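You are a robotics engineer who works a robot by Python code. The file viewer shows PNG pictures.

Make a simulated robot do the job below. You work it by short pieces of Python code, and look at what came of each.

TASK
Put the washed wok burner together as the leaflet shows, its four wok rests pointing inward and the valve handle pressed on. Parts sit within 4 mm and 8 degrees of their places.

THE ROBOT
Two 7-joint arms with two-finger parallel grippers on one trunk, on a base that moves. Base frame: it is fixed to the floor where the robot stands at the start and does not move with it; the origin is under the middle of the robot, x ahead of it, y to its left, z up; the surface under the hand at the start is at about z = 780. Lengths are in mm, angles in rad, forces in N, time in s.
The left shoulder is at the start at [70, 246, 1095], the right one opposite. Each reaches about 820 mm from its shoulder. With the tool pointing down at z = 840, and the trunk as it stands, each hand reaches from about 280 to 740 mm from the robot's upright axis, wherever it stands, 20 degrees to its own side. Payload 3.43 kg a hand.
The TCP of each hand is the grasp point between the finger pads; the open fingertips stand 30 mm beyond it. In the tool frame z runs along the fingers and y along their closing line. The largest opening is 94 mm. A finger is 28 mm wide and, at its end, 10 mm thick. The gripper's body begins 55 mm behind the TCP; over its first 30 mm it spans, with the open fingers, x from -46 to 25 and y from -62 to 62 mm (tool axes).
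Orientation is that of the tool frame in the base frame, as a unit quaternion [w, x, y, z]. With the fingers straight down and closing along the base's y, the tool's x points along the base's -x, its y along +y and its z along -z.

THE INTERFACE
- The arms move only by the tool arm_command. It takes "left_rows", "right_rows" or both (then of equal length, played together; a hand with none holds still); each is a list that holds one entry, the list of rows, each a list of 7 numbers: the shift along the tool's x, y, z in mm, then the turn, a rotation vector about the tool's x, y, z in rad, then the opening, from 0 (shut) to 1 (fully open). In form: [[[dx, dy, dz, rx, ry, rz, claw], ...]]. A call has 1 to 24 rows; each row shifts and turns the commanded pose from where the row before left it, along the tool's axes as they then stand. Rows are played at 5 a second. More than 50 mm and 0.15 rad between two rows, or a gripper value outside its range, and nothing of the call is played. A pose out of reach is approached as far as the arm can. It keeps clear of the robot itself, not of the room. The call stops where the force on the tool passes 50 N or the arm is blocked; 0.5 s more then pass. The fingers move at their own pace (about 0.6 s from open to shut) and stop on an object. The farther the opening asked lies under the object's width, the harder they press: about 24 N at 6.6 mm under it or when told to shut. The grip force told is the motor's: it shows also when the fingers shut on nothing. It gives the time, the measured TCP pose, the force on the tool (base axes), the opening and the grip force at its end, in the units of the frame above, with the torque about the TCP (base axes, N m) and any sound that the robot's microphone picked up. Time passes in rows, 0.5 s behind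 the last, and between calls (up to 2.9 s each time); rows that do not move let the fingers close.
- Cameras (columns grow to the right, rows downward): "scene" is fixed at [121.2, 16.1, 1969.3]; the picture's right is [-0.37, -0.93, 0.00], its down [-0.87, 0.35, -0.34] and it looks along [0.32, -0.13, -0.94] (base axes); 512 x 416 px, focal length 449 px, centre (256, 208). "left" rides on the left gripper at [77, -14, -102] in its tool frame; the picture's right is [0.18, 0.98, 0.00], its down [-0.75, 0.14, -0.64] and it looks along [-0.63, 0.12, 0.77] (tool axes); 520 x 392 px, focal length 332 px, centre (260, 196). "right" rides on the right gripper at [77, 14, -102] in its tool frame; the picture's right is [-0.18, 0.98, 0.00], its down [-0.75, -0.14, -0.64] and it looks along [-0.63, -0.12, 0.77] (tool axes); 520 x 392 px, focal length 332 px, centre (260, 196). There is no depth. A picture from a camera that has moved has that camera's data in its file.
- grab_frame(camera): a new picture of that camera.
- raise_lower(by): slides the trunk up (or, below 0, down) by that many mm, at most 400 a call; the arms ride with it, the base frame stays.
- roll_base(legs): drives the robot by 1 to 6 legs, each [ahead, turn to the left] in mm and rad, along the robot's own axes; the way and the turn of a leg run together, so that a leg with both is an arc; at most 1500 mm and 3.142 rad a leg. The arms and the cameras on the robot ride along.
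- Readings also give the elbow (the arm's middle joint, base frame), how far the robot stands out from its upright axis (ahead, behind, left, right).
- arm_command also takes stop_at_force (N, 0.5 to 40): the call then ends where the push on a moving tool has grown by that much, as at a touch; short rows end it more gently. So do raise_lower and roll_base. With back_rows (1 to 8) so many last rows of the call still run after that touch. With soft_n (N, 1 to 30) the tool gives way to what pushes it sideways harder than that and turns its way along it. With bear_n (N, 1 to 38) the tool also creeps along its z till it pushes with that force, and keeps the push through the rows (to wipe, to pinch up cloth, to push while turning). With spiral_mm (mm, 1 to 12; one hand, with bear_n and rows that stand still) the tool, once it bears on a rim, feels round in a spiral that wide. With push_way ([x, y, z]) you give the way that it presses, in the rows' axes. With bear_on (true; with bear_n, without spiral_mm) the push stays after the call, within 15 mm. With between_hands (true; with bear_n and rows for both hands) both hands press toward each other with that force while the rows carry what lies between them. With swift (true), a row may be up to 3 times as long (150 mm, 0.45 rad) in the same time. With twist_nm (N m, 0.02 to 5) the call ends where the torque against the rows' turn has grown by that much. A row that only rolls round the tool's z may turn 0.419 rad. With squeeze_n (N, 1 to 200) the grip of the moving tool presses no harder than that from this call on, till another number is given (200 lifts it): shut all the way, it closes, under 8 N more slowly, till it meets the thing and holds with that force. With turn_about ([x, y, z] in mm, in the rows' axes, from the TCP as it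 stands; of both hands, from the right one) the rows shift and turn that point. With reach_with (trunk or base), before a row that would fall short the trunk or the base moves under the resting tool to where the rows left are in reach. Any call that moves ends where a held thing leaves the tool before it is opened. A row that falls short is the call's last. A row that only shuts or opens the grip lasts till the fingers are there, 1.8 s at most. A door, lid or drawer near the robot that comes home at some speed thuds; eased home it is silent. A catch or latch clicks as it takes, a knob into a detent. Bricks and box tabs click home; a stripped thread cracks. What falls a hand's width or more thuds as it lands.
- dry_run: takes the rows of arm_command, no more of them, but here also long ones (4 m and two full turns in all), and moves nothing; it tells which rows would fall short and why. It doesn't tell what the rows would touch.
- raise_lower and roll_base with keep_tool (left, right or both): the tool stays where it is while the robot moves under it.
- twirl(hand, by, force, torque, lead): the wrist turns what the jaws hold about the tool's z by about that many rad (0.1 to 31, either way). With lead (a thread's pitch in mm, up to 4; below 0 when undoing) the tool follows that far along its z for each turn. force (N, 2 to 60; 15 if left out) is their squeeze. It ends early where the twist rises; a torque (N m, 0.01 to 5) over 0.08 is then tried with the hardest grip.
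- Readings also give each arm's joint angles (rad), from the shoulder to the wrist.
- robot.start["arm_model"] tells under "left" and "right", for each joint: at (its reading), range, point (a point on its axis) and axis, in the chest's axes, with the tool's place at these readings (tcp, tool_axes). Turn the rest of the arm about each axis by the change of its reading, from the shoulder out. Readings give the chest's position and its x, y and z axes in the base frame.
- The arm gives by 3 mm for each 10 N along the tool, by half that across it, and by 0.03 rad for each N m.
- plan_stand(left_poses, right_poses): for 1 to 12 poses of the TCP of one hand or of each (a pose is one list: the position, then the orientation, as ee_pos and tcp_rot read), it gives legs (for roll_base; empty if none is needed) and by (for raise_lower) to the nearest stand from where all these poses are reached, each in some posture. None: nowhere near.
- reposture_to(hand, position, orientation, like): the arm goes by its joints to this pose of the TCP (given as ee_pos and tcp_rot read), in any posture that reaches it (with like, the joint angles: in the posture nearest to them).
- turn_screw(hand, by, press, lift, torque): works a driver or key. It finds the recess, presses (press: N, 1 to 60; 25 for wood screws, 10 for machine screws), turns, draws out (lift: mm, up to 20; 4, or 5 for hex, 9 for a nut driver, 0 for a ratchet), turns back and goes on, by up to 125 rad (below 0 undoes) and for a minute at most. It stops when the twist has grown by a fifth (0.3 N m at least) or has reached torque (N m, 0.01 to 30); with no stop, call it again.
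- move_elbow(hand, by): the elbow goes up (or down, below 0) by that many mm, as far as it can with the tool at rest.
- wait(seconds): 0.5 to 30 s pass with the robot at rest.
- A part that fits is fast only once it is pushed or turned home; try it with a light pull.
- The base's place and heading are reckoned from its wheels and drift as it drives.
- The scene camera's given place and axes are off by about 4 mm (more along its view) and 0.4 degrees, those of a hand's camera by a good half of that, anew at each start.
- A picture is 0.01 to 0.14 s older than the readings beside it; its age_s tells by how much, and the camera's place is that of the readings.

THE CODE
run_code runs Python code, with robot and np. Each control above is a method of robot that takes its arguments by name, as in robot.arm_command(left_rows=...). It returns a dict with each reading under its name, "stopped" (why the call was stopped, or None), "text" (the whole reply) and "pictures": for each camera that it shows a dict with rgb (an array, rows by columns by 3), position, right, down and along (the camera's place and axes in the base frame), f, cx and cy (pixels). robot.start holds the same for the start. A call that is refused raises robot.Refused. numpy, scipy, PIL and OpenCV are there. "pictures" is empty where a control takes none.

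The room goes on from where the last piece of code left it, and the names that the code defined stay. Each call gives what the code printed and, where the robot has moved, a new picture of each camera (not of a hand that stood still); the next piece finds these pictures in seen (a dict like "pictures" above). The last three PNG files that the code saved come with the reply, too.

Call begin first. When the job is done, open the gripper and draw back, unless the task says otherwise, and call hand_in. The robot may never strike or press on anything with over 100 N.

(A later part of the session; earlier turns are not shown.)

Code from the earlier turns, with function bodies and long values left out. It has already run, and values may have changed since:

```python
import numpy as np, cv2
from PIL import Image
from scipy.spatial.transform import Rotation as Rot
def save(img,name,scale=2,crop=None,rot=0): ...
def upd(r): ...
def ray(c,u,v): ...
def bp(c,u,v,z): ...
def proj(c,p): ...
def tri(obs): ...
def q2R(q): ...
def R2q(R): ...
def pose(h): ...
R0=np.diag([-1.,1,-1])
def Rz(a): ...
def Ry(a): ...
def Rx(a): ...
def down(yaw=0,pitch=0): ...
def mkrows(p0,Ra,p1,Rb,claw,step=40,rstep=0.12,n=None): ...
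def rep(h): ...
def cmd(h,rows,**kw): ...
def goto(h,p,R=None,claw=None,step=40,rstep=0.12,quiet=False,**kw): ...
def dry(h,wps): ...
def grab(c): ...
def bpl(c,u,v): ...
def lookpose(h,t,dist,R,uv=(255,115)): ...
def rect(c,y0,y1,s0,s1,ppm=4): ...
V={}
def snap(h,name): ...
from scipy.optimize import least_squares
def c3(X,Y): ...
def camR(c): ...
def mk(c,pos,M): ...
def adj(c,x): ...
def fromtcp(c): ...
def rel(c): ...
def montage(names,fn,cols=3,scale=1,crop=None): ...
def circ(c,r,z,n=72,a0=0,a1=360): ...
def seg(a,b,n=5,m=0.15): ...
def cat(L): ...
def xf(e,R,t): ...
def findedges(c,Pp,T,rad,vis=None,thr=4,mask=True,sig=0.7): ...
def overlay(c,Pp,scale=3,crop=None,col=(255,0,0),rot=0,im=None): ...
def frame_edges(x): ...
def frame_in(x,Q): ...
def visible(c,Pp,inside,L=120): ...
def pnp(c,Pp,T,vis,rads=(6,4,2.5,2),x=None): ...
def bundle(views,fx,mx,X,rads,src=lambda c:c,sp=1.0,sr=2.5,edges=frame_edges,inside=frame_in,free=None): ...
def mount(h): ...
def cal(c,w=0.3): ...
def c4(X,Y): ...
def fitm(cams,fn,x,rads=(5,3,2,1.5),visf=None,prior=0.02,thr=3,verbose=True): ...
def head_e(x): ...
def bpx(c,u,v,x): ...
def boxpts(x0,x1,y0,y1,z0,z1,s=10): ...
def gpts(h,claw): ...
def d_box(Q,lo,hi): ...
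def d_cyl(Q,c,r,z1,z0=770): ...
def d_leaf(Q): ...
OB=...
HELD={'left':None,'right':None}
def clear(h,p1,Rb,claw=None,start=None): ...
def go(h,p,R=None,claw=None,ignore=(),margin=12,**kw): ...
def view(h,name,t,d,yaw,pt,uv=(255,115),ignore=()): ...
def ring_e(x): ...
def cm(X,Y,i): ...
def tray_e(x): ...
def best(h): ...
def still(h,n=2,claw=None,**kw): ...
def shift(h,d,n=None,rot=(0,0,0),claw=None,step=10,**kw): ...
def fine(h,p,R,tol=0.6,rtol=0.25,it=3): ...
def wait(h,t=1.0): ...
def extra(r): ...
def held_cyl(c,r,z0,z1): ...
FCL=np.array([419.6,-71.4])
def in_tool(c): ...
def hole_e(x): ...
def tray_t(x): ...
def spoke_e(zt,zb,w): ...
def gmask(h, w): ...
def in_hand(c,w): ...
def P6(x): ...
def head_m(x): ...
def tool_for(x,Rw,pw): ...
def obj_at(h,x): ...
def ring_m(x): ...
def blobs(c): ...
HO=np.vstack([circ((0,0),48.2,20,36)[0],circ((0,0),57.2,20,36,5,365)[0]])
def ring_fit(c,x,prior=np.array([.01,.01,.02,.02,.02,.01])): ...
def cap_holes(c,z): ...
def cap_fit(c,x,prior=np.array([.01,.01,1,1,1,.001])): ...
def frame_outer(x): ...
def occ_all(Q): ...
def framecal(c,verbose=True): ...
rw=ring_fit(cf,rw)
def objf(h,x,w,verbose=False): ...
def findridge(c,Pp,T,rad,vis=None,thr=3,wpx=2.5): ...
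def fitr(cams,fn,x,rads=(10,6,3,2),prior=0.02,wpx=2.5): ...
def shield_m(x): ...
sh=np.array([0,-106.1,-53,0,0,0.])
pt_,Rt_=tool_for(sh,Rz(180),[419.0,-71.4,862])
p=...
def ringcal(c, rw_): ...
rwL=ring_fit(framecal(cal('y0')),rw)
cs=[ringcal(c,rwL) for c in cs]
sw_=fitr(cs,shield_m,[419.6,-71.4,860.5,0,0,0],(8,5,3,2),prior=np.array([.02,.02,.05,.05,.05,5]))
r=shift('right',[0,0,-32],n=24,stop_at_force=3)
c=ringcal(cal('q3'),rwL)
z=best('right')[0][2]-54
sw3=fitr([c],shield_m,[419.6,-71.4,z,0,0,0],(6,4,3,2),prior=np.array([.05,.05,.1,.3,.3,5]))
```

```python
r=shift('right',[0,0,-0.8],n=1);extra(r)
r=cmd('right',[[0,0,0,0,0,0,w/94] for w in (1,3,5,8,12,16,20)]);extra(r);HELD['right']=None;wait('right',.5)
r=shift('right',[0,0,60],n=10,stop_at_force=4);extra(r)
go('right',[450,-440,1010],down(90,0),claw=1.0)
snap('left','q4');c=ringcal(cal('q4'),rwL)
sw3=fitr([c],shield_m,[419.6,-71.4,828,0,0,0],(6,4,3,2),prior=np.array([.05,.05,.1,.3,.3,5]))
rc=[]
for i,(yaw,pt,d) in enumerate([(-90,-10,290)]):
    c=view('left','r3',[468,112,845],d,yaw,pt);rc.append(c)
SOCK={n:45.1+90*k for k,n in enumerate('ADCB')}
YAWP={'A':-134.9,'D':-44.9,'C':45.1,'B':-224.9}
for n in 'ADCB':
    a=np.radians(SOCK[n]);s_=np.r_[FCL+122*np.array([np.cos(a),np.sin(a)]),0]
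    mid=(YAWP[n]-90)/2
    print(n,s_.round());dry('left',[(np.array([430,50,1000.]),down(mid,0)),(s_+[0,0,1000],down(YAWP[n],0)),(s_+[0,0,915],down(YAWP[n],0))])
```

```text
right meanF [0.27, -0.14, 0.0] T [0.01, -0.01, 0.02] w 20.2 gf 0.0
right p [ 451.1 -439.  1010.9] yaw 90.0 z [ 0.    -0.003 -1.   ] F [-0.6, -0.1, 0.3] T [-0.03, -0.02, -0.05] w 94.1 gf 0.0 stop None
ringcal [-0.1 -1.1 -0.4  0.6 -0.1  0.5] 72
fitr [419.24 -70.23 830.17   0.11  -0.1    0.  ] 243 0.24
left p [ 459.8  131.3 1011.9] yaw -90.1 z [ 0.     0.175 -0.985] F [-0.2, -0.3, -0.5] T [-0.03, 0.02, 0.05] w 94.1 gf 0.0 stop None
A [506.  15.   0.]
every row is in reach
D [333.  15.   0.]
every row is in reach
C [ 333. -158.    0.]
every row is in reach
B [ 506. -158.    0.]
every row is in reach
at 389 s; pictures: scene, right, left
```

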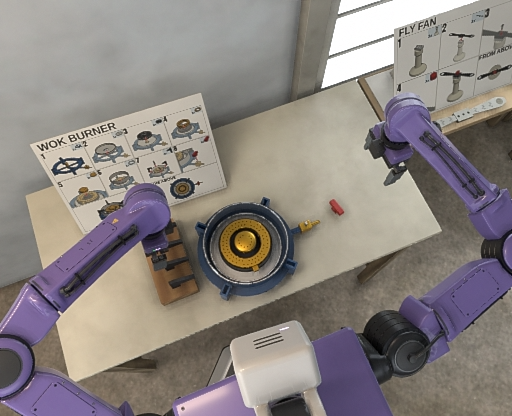

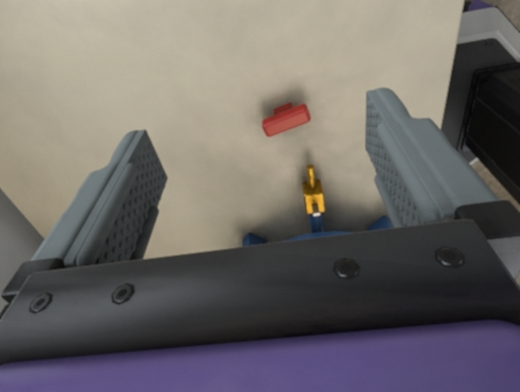

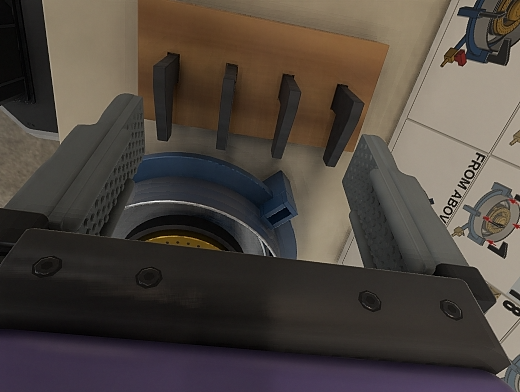

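```python
RS=np.array([64,14,19.5,34.5,20.3,7.8,52.])  # length, flat, nose drop, under, leg width, thickness, modelled leg depth
def rest_poly(s): return np.array([(0,0),(s[1],0),(s[0],-s[2]),(s[0],-s[3]),(s[4],-s[3]),(s[4],-s[6]),(0,-s[6])])
def rest_local(s,bottom=False):
    Pq=rest_poly(s);L=[];t=s[5]/2
    for i in range(7):
        a,b=Pq[i],Pq[(i+1)%7]
        if i==5 and not bottom: continue
        n=max(3,int(np.linalg.norm(rest_poly(RS)[i]-rest_poly(RS)[(i+1)%7])/3))
        for sg in (1,-1): L.append(seg((a[0],sg*t,a[1]),(b[0],sg*t,b[1]),n,.12))
    for i in (0,2,3)+((5,6) if bottom else ()): L.append(seg((Pq[i][0],-t,Pq[i][1]),(Pq[i][0],t,Pq[i][1]),4,.25))
    return cat(L)
def RP(x): return Rz(x[5])@Rx(x[3])@Ry(x[4]),np.array(x[:3])
def rest_in(s,x,Q):
    Ro,to=RP(x);q=(Q-to)@Ro;e=.1;u=q[...,0];z=q[...,2]
    top=np.where(u<s[1],0,-(u-s[1])/(s[0]-s[1])*s[2]);bot=np.where(u<s[4]-e,-s[6],-s[3])
    return (abs(q[...,1])<s[5]/2-e)&(u>e)&(u<s[0]-e)&(z<top-e)&(z>bot+e)
def rests_e(y):
    s=np.r_[y[:6],52];e=rest_local(s);return cat([xf(e,*RP(y[6+6*i:12+6*i])) for i in range(4)])
def rests_v(y,c,Pp):
    s=np.r_[y[:6],52];return visible(c,Pp,lambda Q:np.any([rest_in(s,y[6+6*i:12+6*i],Q) for i in range(4)],0),90)
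y0=np.r_[RS[:6],np.concatenate([[393.5+50*i,142.3,869.4,0,0,-90] for i in range(4)])]
rc=[cal('r%d'%i) for i in range(4)]
y=fitm(rc,rests_e,y0,(3,2,1.5),rests_v,prior=0.1,verbose=False);print(y[:6].round(2));print(y[6:].reshape(4,6).round(2))
RY=y.copy()
Pp,_=rests_e(y)
montage([overlay(c,Pp[rests_v(y,c,Pp)],3,(120,0,400,220)) for c in (rc[0],rc[2],rc[3],rc[1])],'a.png',2)
```

```text
[64.74 14.93 18.87 34.21 22.07  8.71]
[[393.27 142.15 870.29   0.34   0.86 -89.98]
 [443.58 142.   870.26   0.22   1.46 -90.24]
 [493.48 142.17 869.98  -0.26   1.52 -89.55]
 [543.99 142.66 869.24   0.16   1.03 -89.9 ]]
at 389 s; pictures: a.png
```

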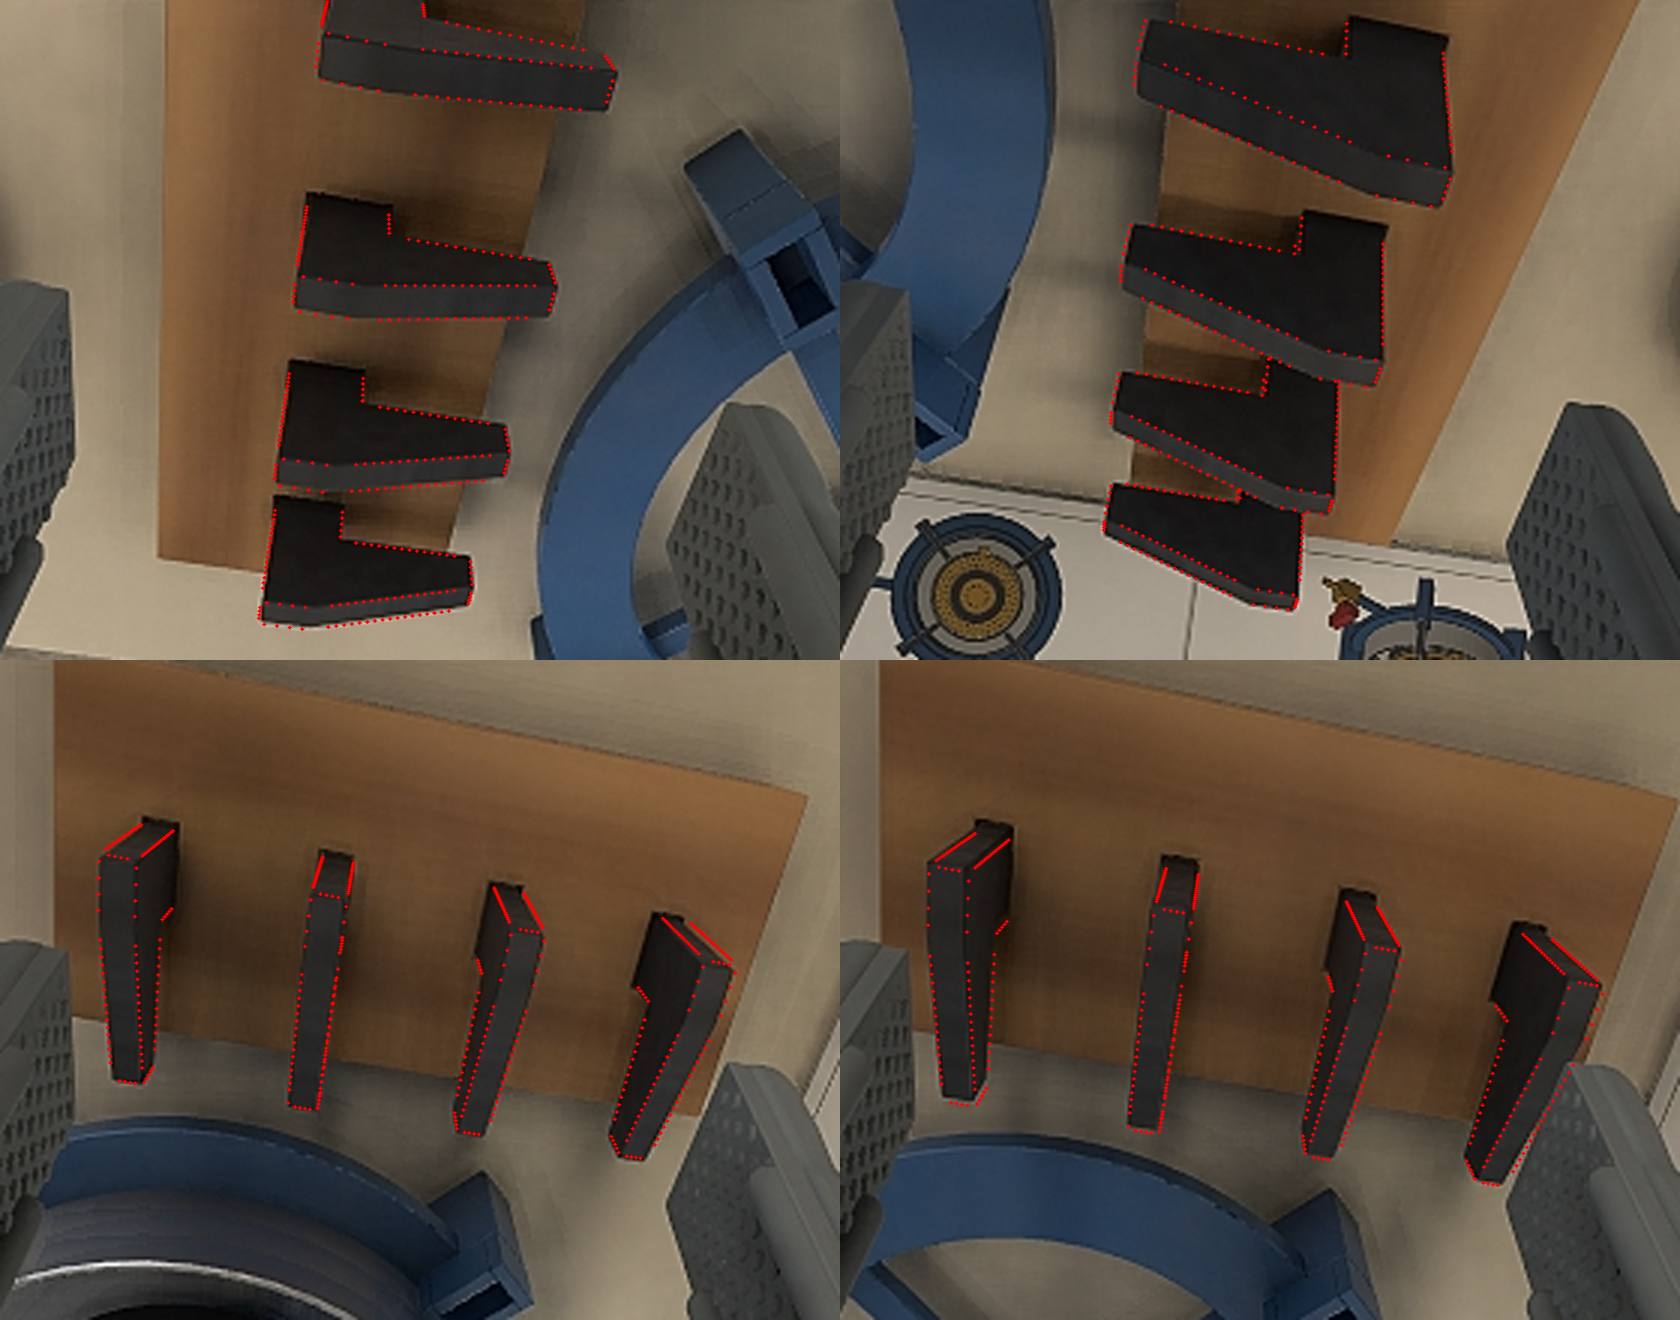

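```python
RS=np.array([64.3,14.5,19,34.3,20.5,8,52.])
def rest_m(x): return xf(rest_local(RS),*RP(x))
def rest_vis(x,c,Pp): return visible(c,Pp,lambda Q:rest_in(RS,x,Q),90)
def approach_rest(i):
    x0=RY[6+6*i:12+6*i].copy();g=np.array([x0[0],126.5,0]);Rg=down(-90,0)
    go('left',g+[0,0,960],Rg,claw=0.28)
    goto('left',g+[0,0,915],Rg,step=15)
    fine('left',g+[0,0,910],Rg,it=1)
    c=cal('_left');c['mask']=gmask('left',26)
    x=fitm([c],rest_m,x0,(6,4,2,1.5),rest_vis,prior=np.array([.05,.05,1,1,1,1]),thr=2)
    Pp=rest_m(x)[0];Image.fromarray(overlay(c,Pp[rest_vis(x,c,Pp)],4,(140,0,380,240))).save('a.png')
    return x,c
def grip_rest(x,c):
    g=np.array([x[0],x[1]-15.7,x[2]+6])
    r=shift('left',g-c['tp'],n=9,stop_at_force=4);extra(r);assert not r['stopped']
    p,R=best('left');print(p.round(1),g.round(1))
    if abs(p[0]-g[0])>0.7: shift('left',[g[0]-p[0],0,0],n=2);print(best('left')[0].round(1))
    r=cmd('left',[[0,0,0,0,0,0,w/94] for w in (18,13,10,7,4,0)]);extra(r);wait('left',.5)
    snap('left','rg')
    for k in range(3):
        r=shift('left',[0,0,15],n=5,stop_at_force=8);extra(r);wait('left',.5)
        if r['stopped']: return False
    return True
x,c=approach_rest(3)
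ok=grip_rest(x,c);print(ok)
snap('left','rl');montage(['rg','rl'],'b.png',2,3.5,(140,0,380,240))
```

```text
left p [544.3 125.9 958.9] yaw -90.2 z [-0.003  0.    -1.   ] F [0.4, -0.1, 0.2] T [-0.01, 0.01, 0.01] w 26.1 gf 0.1 stop None
left p [541.2 126.9 916.6] yaw -89.7 z [ 0.007 -0.001 -1.   ] F [-1.1, 0.4, -0.9] T [0.01, 0.0, 0.01] w 26.1 gf 0.2 stop None
fine left 1 at [544.7 125.1 910.5] err [-0.7  1.4 -0.5] [-0.19 -0.17  0.23]
fit [541.39 151.81 894.69  -0.     7.39 -88.63] n 109 med 0.3
[539.5 138.2 899.5] [541.4 136.1 900.7]
[542.3 137.5 899.5]
left meanF [0.33, 0.04, 0.5] T [0.04, -0.01, -0.01] w 8.5 gf 17.9
left meanF [-0.14, -0.28, -2.02] T [0.03, -0.03, 0.0] w 8.5 gf 17.5
left meanF [0.26, 0.03, -1.59] T [0.06, 0.02, -0.05] w 8.5 gf 17.3
left meanF [-0.2, -0.15, -1.67] T [0.01, -0.01, 0.01] w 8.5 gf 17.6
True
at 403 s; pictures: scene, left, a.png, b.png
```

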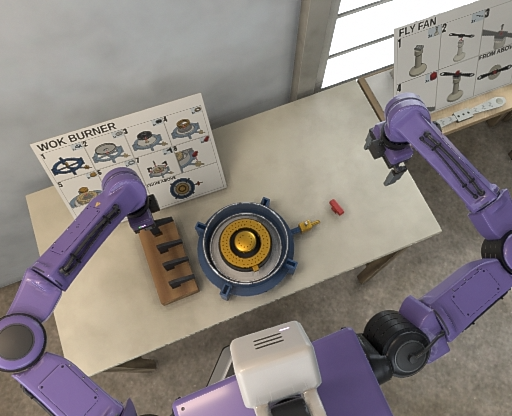

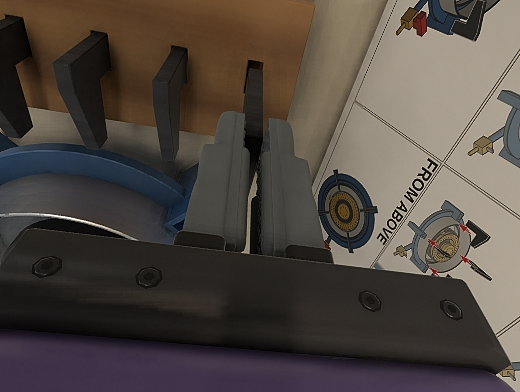

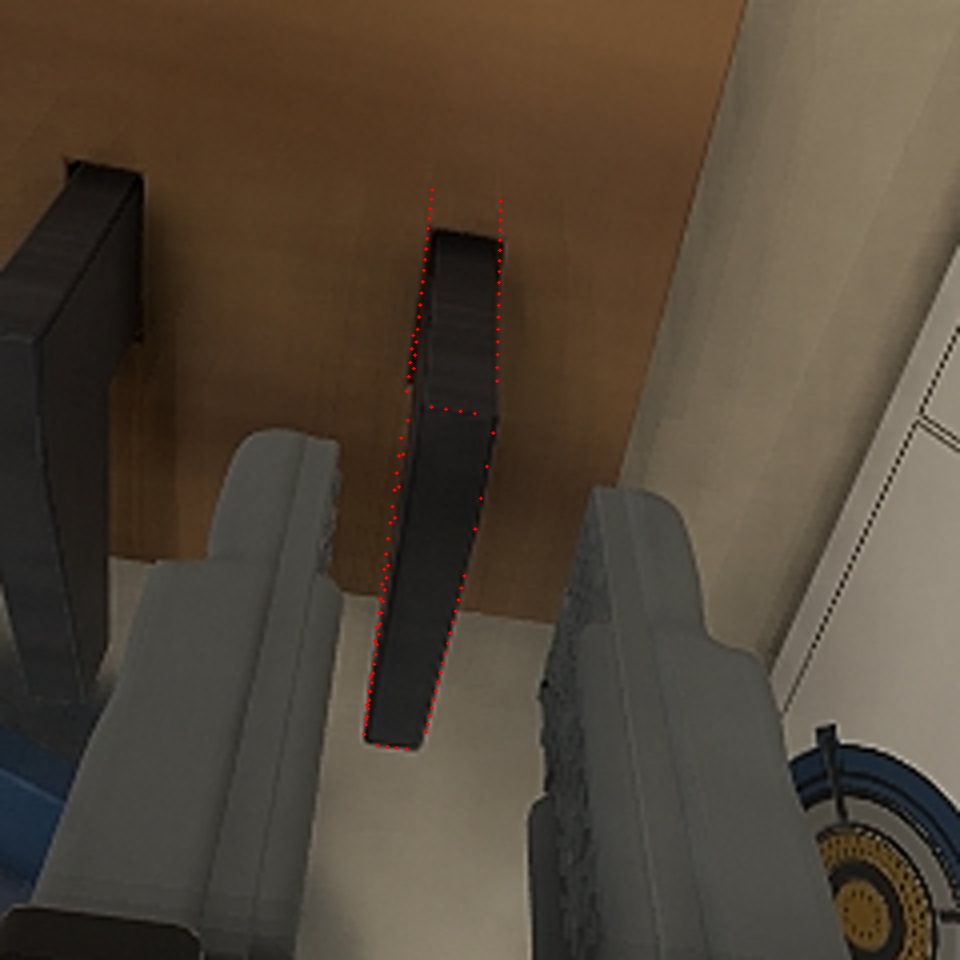

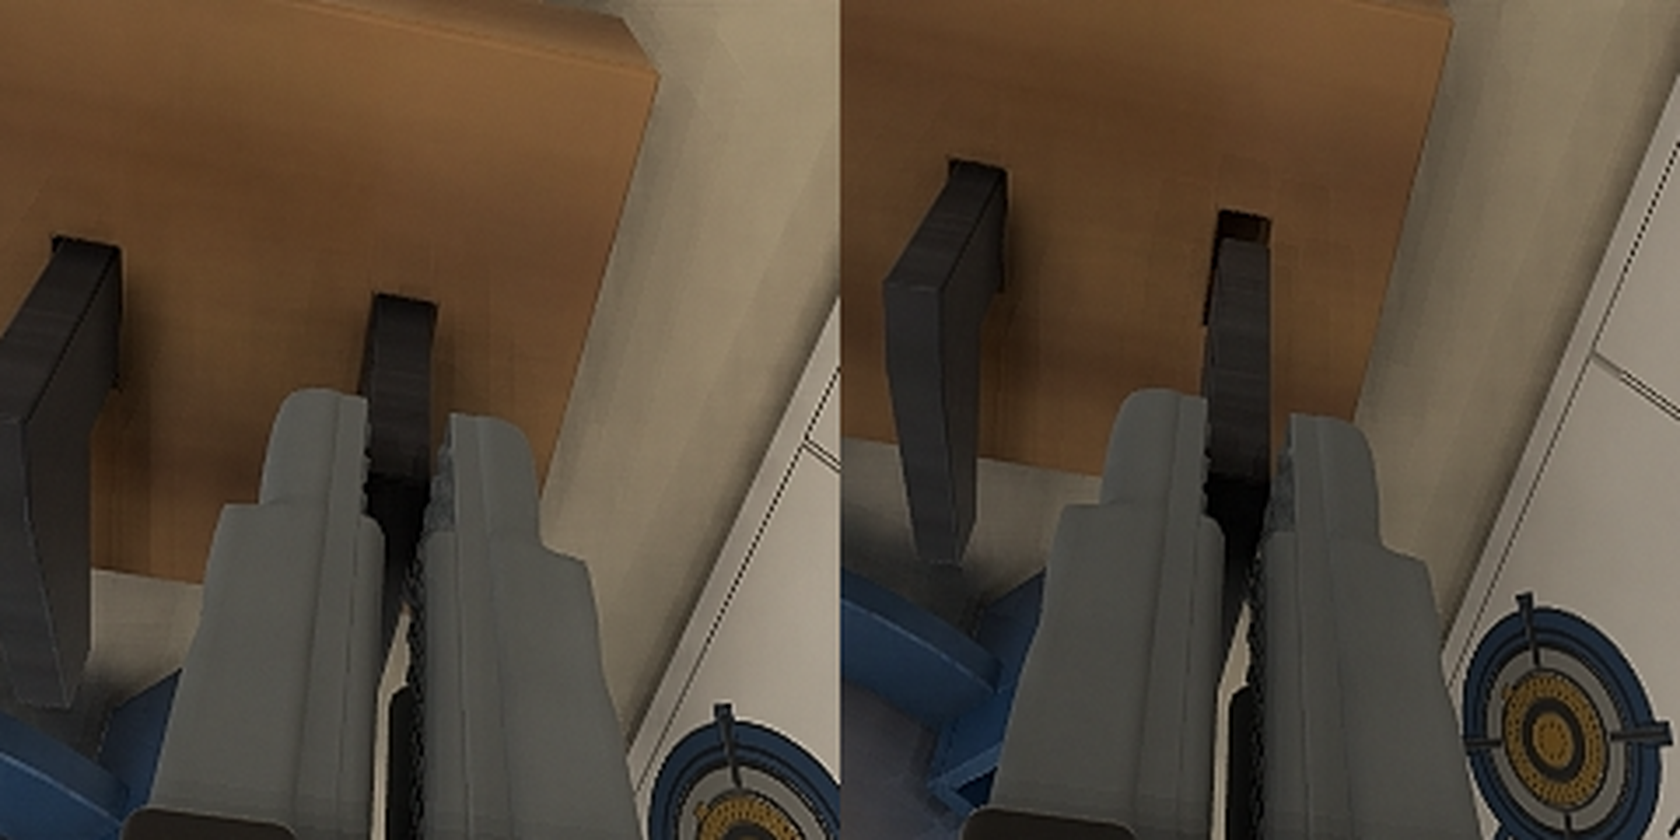

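```python
cg,cl_=cal('rg'),cal('rl');print(cg['tp'].round(2),cl_['tp'].round(2),np.degrees(Rot.from_matrix(cl_['tR']@cg['tR'].T).as_rotvec()).round(2))
def boost(im,g=0.55): return (255*(im/255.)**g).astype(np.uint8)
save(np.hstack([boost(V[k]['rgb'])[50:160,225:290] for k in ('rg','rl')]),'a.png',10)
def bpy(c,u,v,y):
    o,d=ray(c,u,v);return o+d*(y-o[1])/d[1]
print('slot back',bp(cl_,140+(1218-840)/3.5,209/3.5,815),bp(cl_,140+(1271-840)/3.5,218/3.5,815))
print('slot back g',bp(cg,140+376/3.5,293/3.5,815),bp(cg,140+438/3.5,303/3.5,815))
print('top back g',bpy(cg,140+400/3.5,478/3.5,142.4))
```

```text
[542.69 137.22 899.18] [543.93 138.59 944.77] [0.01 0.01 0.06]
slot back [538.69401147 143.83335911 815.        ] [548.98530327 144.02234876 815.        ]
slot back g [538.22713051 143.88939944 815.        ] [548.3330695 144.0728132 815.       ]
top back g [543.14671853 142.4        869.97859753]
at 403 s; pictures: a.png
```

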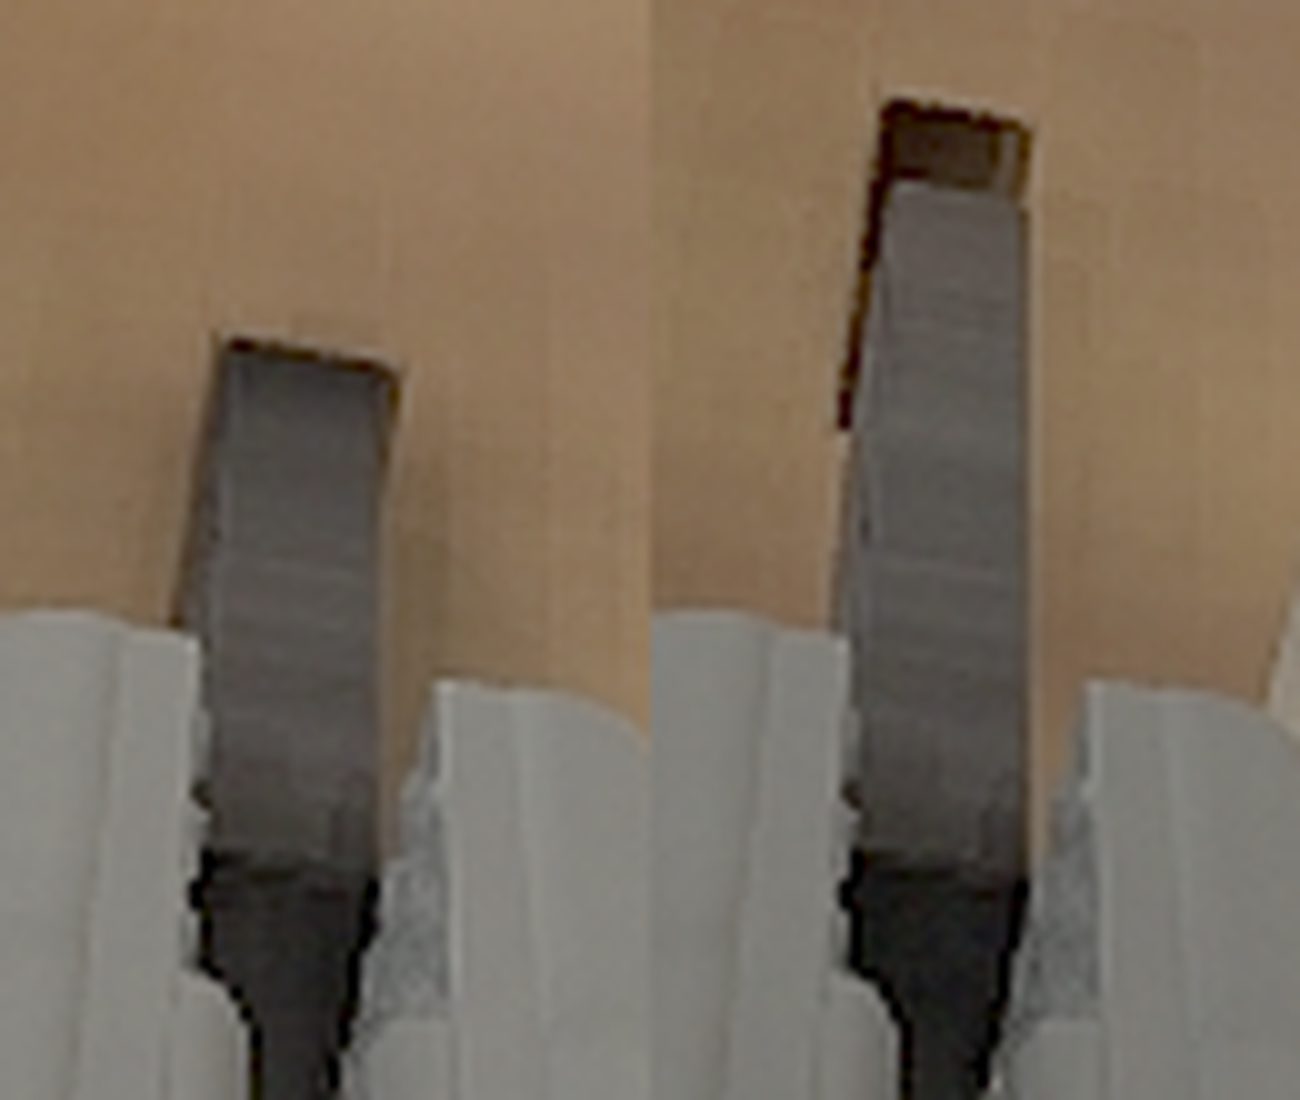

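```python
print('leg bottom',bpy(cl_,256,68.7,145.0))
r=shift('left',[-0.7,-1.8,-5],n=5,stop_at_force=1.5);extra(r)
for it in range(3):
    p,R=best('left');c=cal('_left');e=np.array([542.9,136.5])-p[:2];print(p.round(2))
    if abs(e).max()<0.6: break
    shift('left',[e[0]*.7,e[1]*.7,0],n=2)
V['ra']=V['_left']
r=shift('left',[0,0,-16],n=16,stop_at_force=1.5);extra(r);print(best('left')[0].round(2));wait('left',.5)
save(np.hstack([boost(V[k]['rgb'])[50:160,225:290] for k in ('ra','_left')]),'a.png',8)
```

```text
leg bottom [544.10808215 145.         832.90752768]
[542.22 136.41 940.09]
[543.68 137.5  938.09]
[542.53 136.32 938.17]
[542.91 136.25 924.22]
left meanF [-0.11, 1.0, -2.16] T [0.16, -0.01, 0.01] w 8.5 gf 17.6
at 410 s; pictures: scene, left, a.png
```

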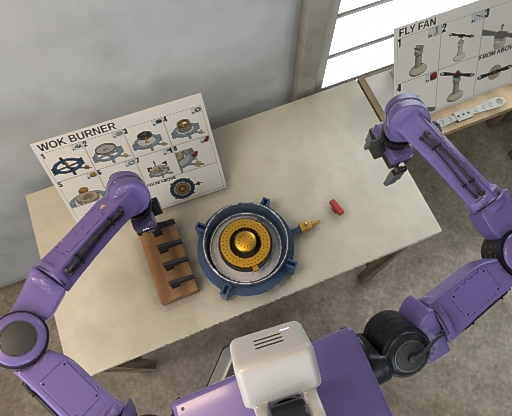

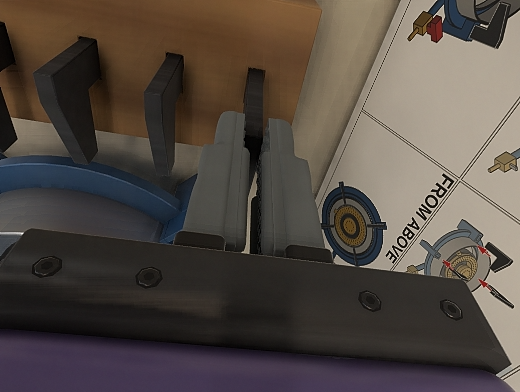

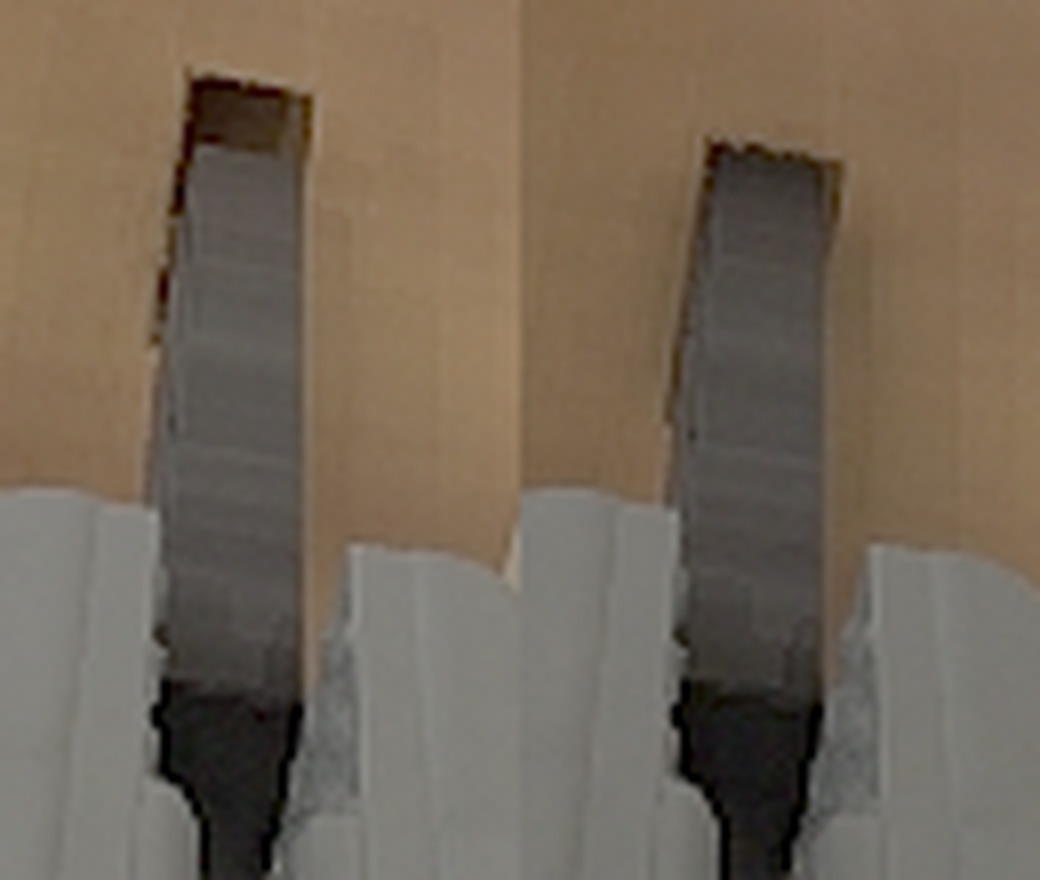

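```python
r=shift('left',[0,0.8,-6],n=6,stop_at_force=3);extra(r)
r=shift('left',[0,0,-20],n=14,stop_at_force=3);extra(r);p=best('left')[0];print(p.round(2));wait('left',.5)
assert p[2]<903
r=cmd('left',[[0,0,0,0,0,0,w/94] for w in (5,9,14,20,26)]);extra(r)
r=shift('left',[0,-5,12],n=4,stop_at_force=4);extra(r)
def check_rest(i):
    x0=RY[6+6*i:12+6*i].copy();snap('left','_left');c=cal('_left');c['mask']=gmask('left',26)
    f=lambda d:rest_m(x0+np.r_[d,0,0,0,0]);v=lambda d,c,Pp:rest_vis(x0+np.r_[d,0,0,0,0],c,Pp)
    d=fitm([c],f,[0,0],(6,4,2,1.5),v,prior=0.3,thr=2);assert abs(d).max()<3
    x=x0+np.r_[d,0,0,0,0];Pp=rest_m(x)[0];Image.fromarray(overlay(c,Pp[rest_vis(x,c,Pp)],4,(140,0,380,240))).save('a.png')
    return x,c
x,c=check_rest(3);print(x,c['tp'])
```

```text
>> stopped in row 14 (left hand): the force on the tool changed by as much as was asked; the commanded pose now lies on the row's line, as far along as the tool got
[543.06 135.34 900.23]
left meanF [-0.12, 0.64, -1.58] T [0.07, 0.04, 0.02] w 8.5 gf 17.0
fit [ 0.63 -2.92] n 90 med 0.46
[544.62587244 139.7390289  869.2355792    0.16456815   1.0272629
 -89.8999764 ] [542.48673658 130.31353154 912.40079029]
at 418 s; pictures: scene, left, a.png
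```

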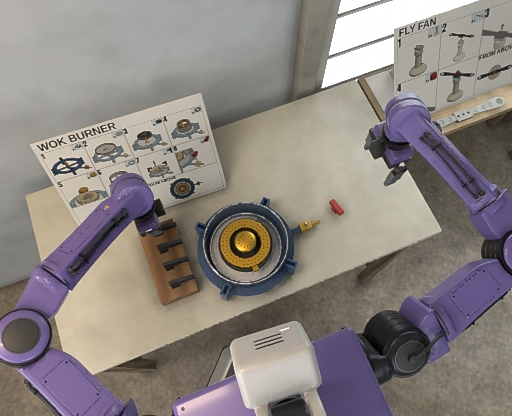

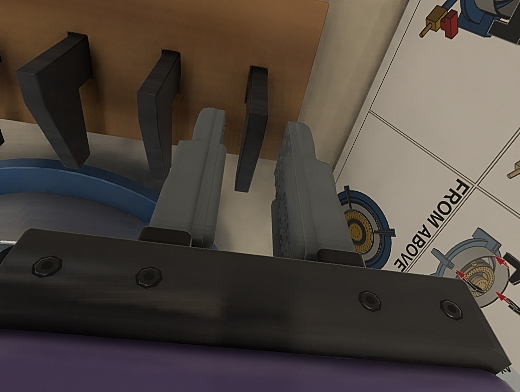

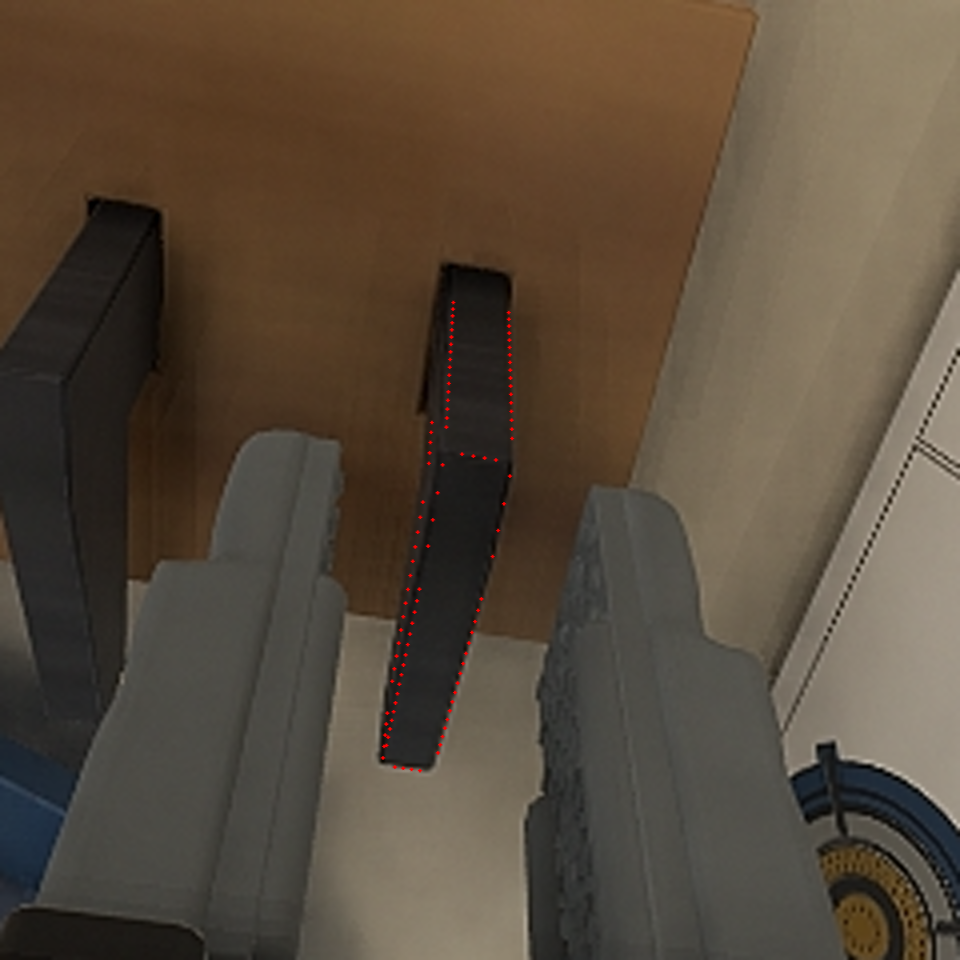

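```python
def grip_rest(x,c):
    g=np.array([x[0],124.5,875.5])
    r=shift('left',g-c['tp'],n=9,stop_at_force=4);extra(r);assert not r['stopped']
    p,R=best('left');print(p.round(1),g.round(1))
    if abs(p[0]-g[0])>0.9: shift('left',[(g[0]-p[0])*.7,0,0],n=2);print(best('left')[0].round(1))
    r=cmd('left',[[0,0,0,0,0,0,w/94] for w in (18,13,10,7,4,0)]);extra(r);wait('left',.5)
    snap('left','rg')
    for k in range(3):
        r=shift('left',[0,0,15],n=5,stop_at_force=8);extra(r);wait('left',.5)
        if r['stopped']: return False
    return True
x[0]=544.2
ok=grip_rest(x,c);print(ok)
snap('left','rl')
save(np.hstack([boost(V[k]['rgb'])[50:230,215:300] for k in ('rg','rl')]),'b.png',6)
```

```text
[542.6 123.1 875.3] [544.2 124.5 875.5]
[545.4 124.1 875.7]
left meanF [0.23, 0.21, 0.28] T [0.03, 0.01, -0.01] w 12.9 gf 23.9
left meanF [-0.77, -0.17, -1.55] T [0.02, 0.03, 0.02] w 12.9 gf 24.0
left meanF [0.16, -0.35, -2.07] T [-0.03, -0.03, 0.02] w 12.9 gf 24.2
left meanF [-0.36, 0.27, -1.38] T [0.07, 0.0, 0.01] w 12.9 gf 23.4
True
at 429 s; pictures: scene, left, b.png
```

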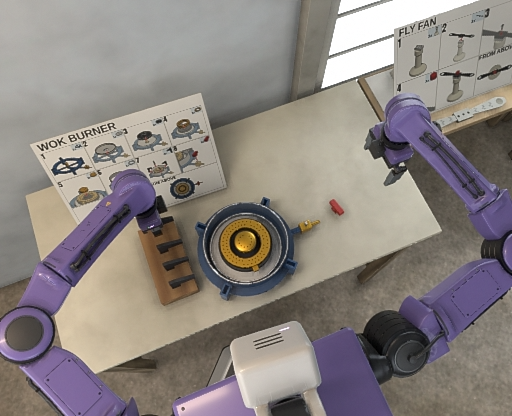

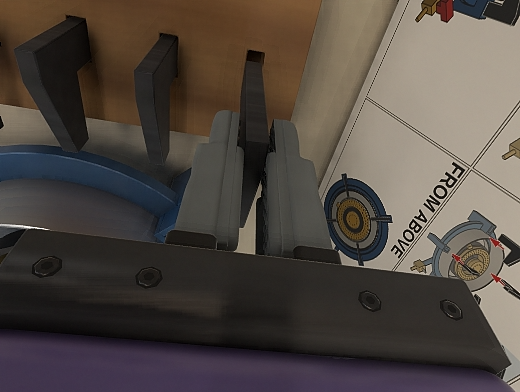

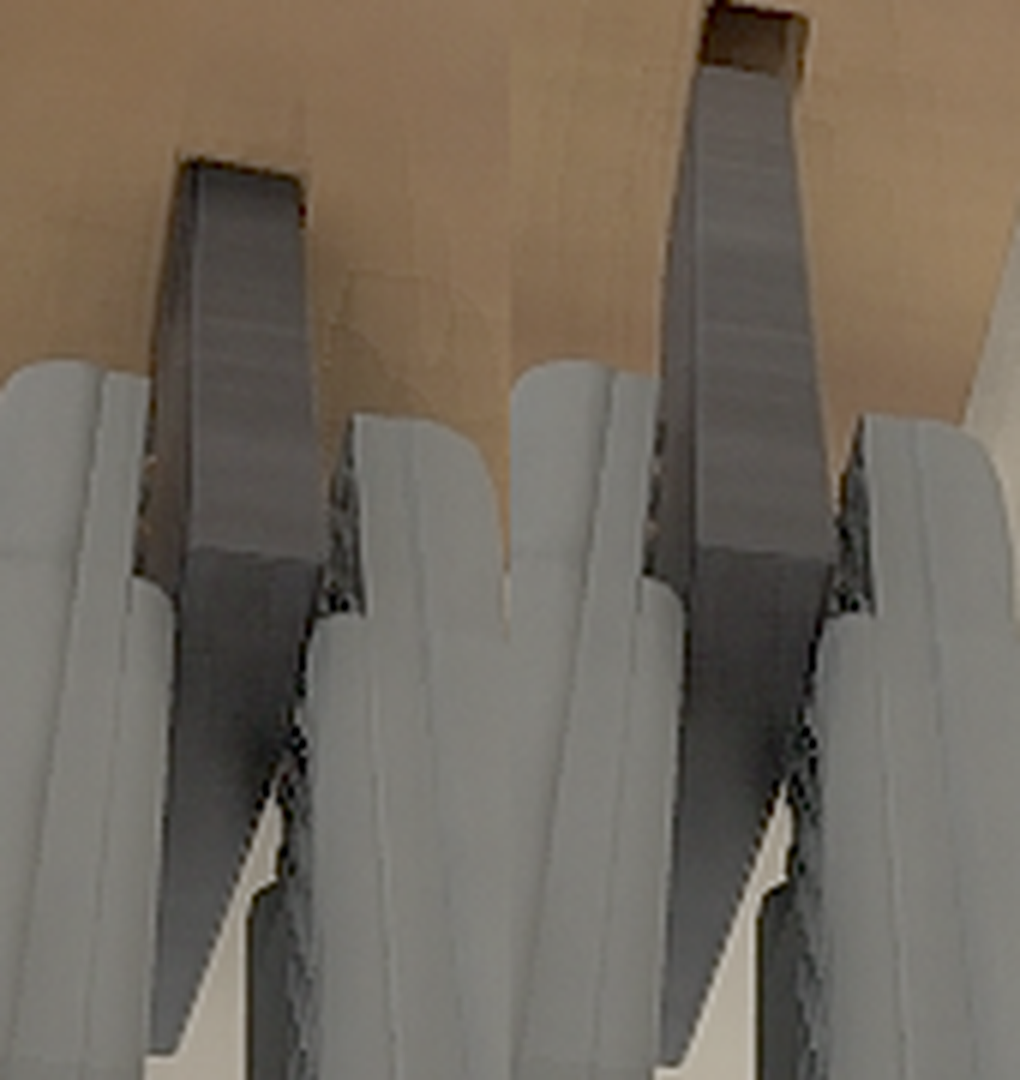

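```python
cg,cl_=cal('rg'),cal('rl');print(cg['tp'].round(2),cl_['tp'].round(2))
print('slot back',bp(cl_,215+(705-510)/6,50+3/6,815),bp(cl_,215+(808-510)/6,50+17/6,815))
print('leg',bpy(cl_,215+(745-510)/6,50+70/6,145.5),bpy(cl_,215+(745-510)/6,50+70/6,147),bpy(cl_,215+(745-510)/6,50+70/6,144))
ch=in_hand('rl',13)
for u,v in ((215+(745-510)/6,50+70/6),(215+(763-510)/6,50+553/6),(215+(672-510)/6,50+1065/6)):
    o,d=ray(ch,u,v);print([ (o+d*(z-o[2])/d[2]).round(1) for z in ((-86,-88,-90) if v<80 else (-5,-6,-7) if v<200 else (-26,-28,-30))])
```

```text
[545.26 123.89 875.8 ] [544.93 124.4  919.14]
slot back [537.94999204 143.2120264  815.        ] [548.0806501  143.72706481 815.        ]
leg [541.88317134 145.5        839.95055943] [541.69752827 147.         844.71430488] [542.0688144  144.         835.18681398]
[array([-18.5,  -2.5, -86. ]), array([-17.8,  -2.4, -88. ]), array([-17.2,  -2.3, -90. ])]
[array([-16.8,  -0.2,  -5. ]), array([-16.2,  -0.1,  -6. ]), array([-15.6,   0. ,  -7. ])]
[array([ 48.7,   3.3, -26. ]), array([ 50.7,   3.5, -28. ]), array([ 52.7,   3.7, -30. ])]
at 429 s; pictures: none, as the robot has not moved
```

```python
r=shift('left',[0.3,-0.9,-8],n=6,rot=(0,0,-2),stop_at_force=2);extra(r)
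snap('left','_left');c=cal('_left');print(c['tp'].round(2),(c['tp']+c['tR']@R0@[-7.6,-1.85,-88]).round(2))
V['ra']=V['_left']
r=shift('left',[0,0,-16],n=16,stop_at_force=2);extra(r);print(best('left')[0].round(2));wait('left',.5)
save(np.hstack([boost(V[k]['rgb'])[40:160,225:290] for k in ('ra','_left')]),'a.png',8)
```

```text
[547.01 121.91 911.94] [545.47 130.07 823.99]
[546.11 123.42 896.84]
left meanF [0.58, 0.48, -1.57] T [0.01, -0.06, -0.01] w 12.9 gf 24.0
at 435 s; pictures: scene, left, a.png
```

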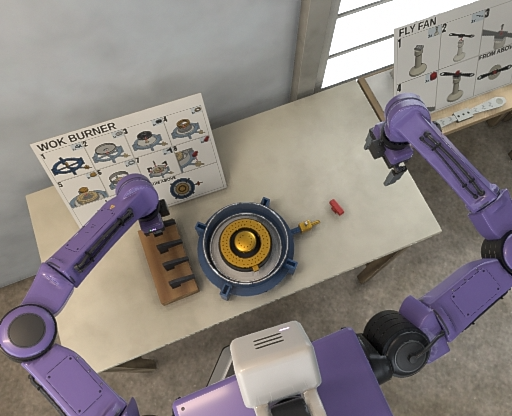

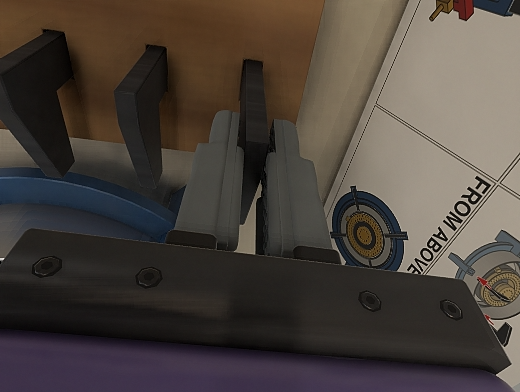

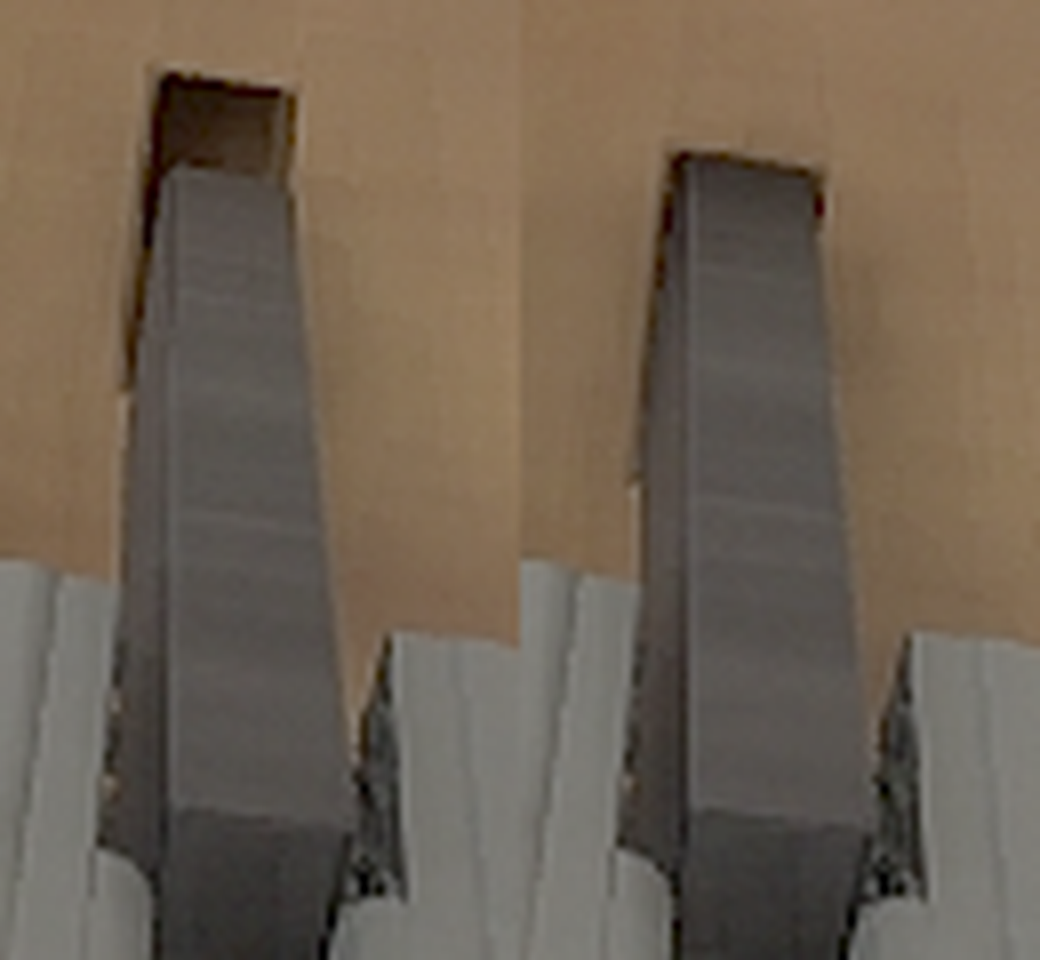

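```python
r=shift('left',[-0.5,0.3,-22],n=14,stop_at_force=4);extra(r);p=best('left')[0];print(p.round(2));wait('left',.5)
assert p[2]<879
r=cmd('left',[[0,0,0,0,0,0,w/94] for w in (8,13,17,22,26)]);extra(r)
fine('left',[543.6,125,881.5],down(-90,0),it=2)
def close_lift():
    r=cmd('left',[[0,0,0,0,0,0,w/94] for w in (18,13,10,7,4,0)]);extra(r);wait('left',.5)
    snap('left','rg')
    for k in range(3):
        r=shift('left',[0,0,15],n=5,stop_at_force=8);extra(r);wait('left',.5)
        if r['stopped']: return False
    snap('left','rl');print(cal('rg')['tp'].round(1),cal('rl')['tp'].round(1))
    save(np.hstack([boost(V[k]['rgb'])[50:230,215:300] for k in ('rg','rl')]),'b.png',6)
    return True
print(close_lift())
```

```text
>> stopped in row 14 (left hand): the force on the tool changed by as much as was asked; the commanded pose now lies on the row's line, as far along as the tool got
[545.86 124.2  879.43]
left meanF [-0.97, 0.05, -2.34] T [0.0, 0.05, 0.0] w 12.9 gf 24.1
Traceback (most recent call last):
  File "code72", line 3, in <module>
    assert p[2]<879
           ^^^^^^^^
AssertionError
at 439 s; pictures: scene, left
```

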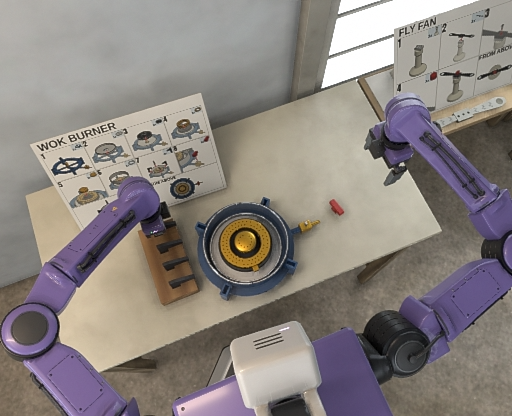

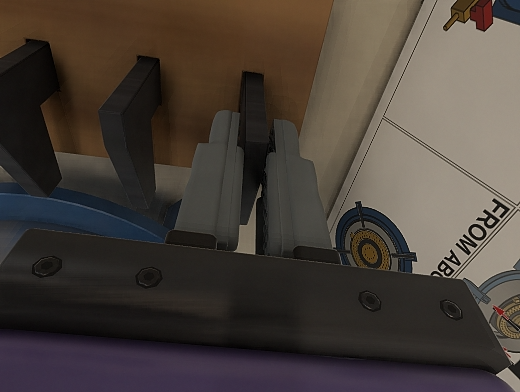

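```python
r=shift('left',[-1,0,-2],n=2,stop_at_force=4);extra(r)
r=cmd('left',[[0,0,0,0,0,0,w/94] for w in (8,13,17,22,26)]);extra(r)
fine('left',[543.6,125,881.5],down(-90,0),it=2)
def close_lift():
    r=cmd('left',[[0,0,0,0,0,0,w/94] for w in (18,13,10,7,4,0)]);extra(r);wait('left',.5)
    snap('left','rg')
    for k in range(3):
        r=shift('left',[0,0,15],n=5,stop_at_force=8);extra(r);wait('left',.5)
        if r['stopped']: return False
    snap('left','rl');print(cal('rg')['tp'].round(1),cal('rl')['tp'].round(1))
    save(np.hstack([boost(V[k]['rgb'])[50:230,215:300] for k in ('rg','rl')]),'b.png',6)
    return True
print(close_lift())
```

```text
fine left 2 at [543.3 126.4 881.4] err [ 0.3 -1.4  0.1] [ 0.29 -0.22 -0.24]
left meanF [-0.67, 0.47, 0.41] T [0.01, 0.03, -0.01] w 9.0 gf 12.7
left meanF [-0.9, -0.58, -2.16] T [-0.08, 0.07, 0.0] w 9.0 gf 12.8
left meanF [-1.27, -0.17, -2.32] T [0.03, 0.12, 0.01] w 9.0 gf 12.2
left meanF [0.27, -0.12, -1.77] T [0.01, -0.03, -0.03] w 9.0 gf 12.3
[544.3 125.5 881.8] [546.1 124.8 926.6]
True
at 455 s; pictures: scene, left, b.png
```

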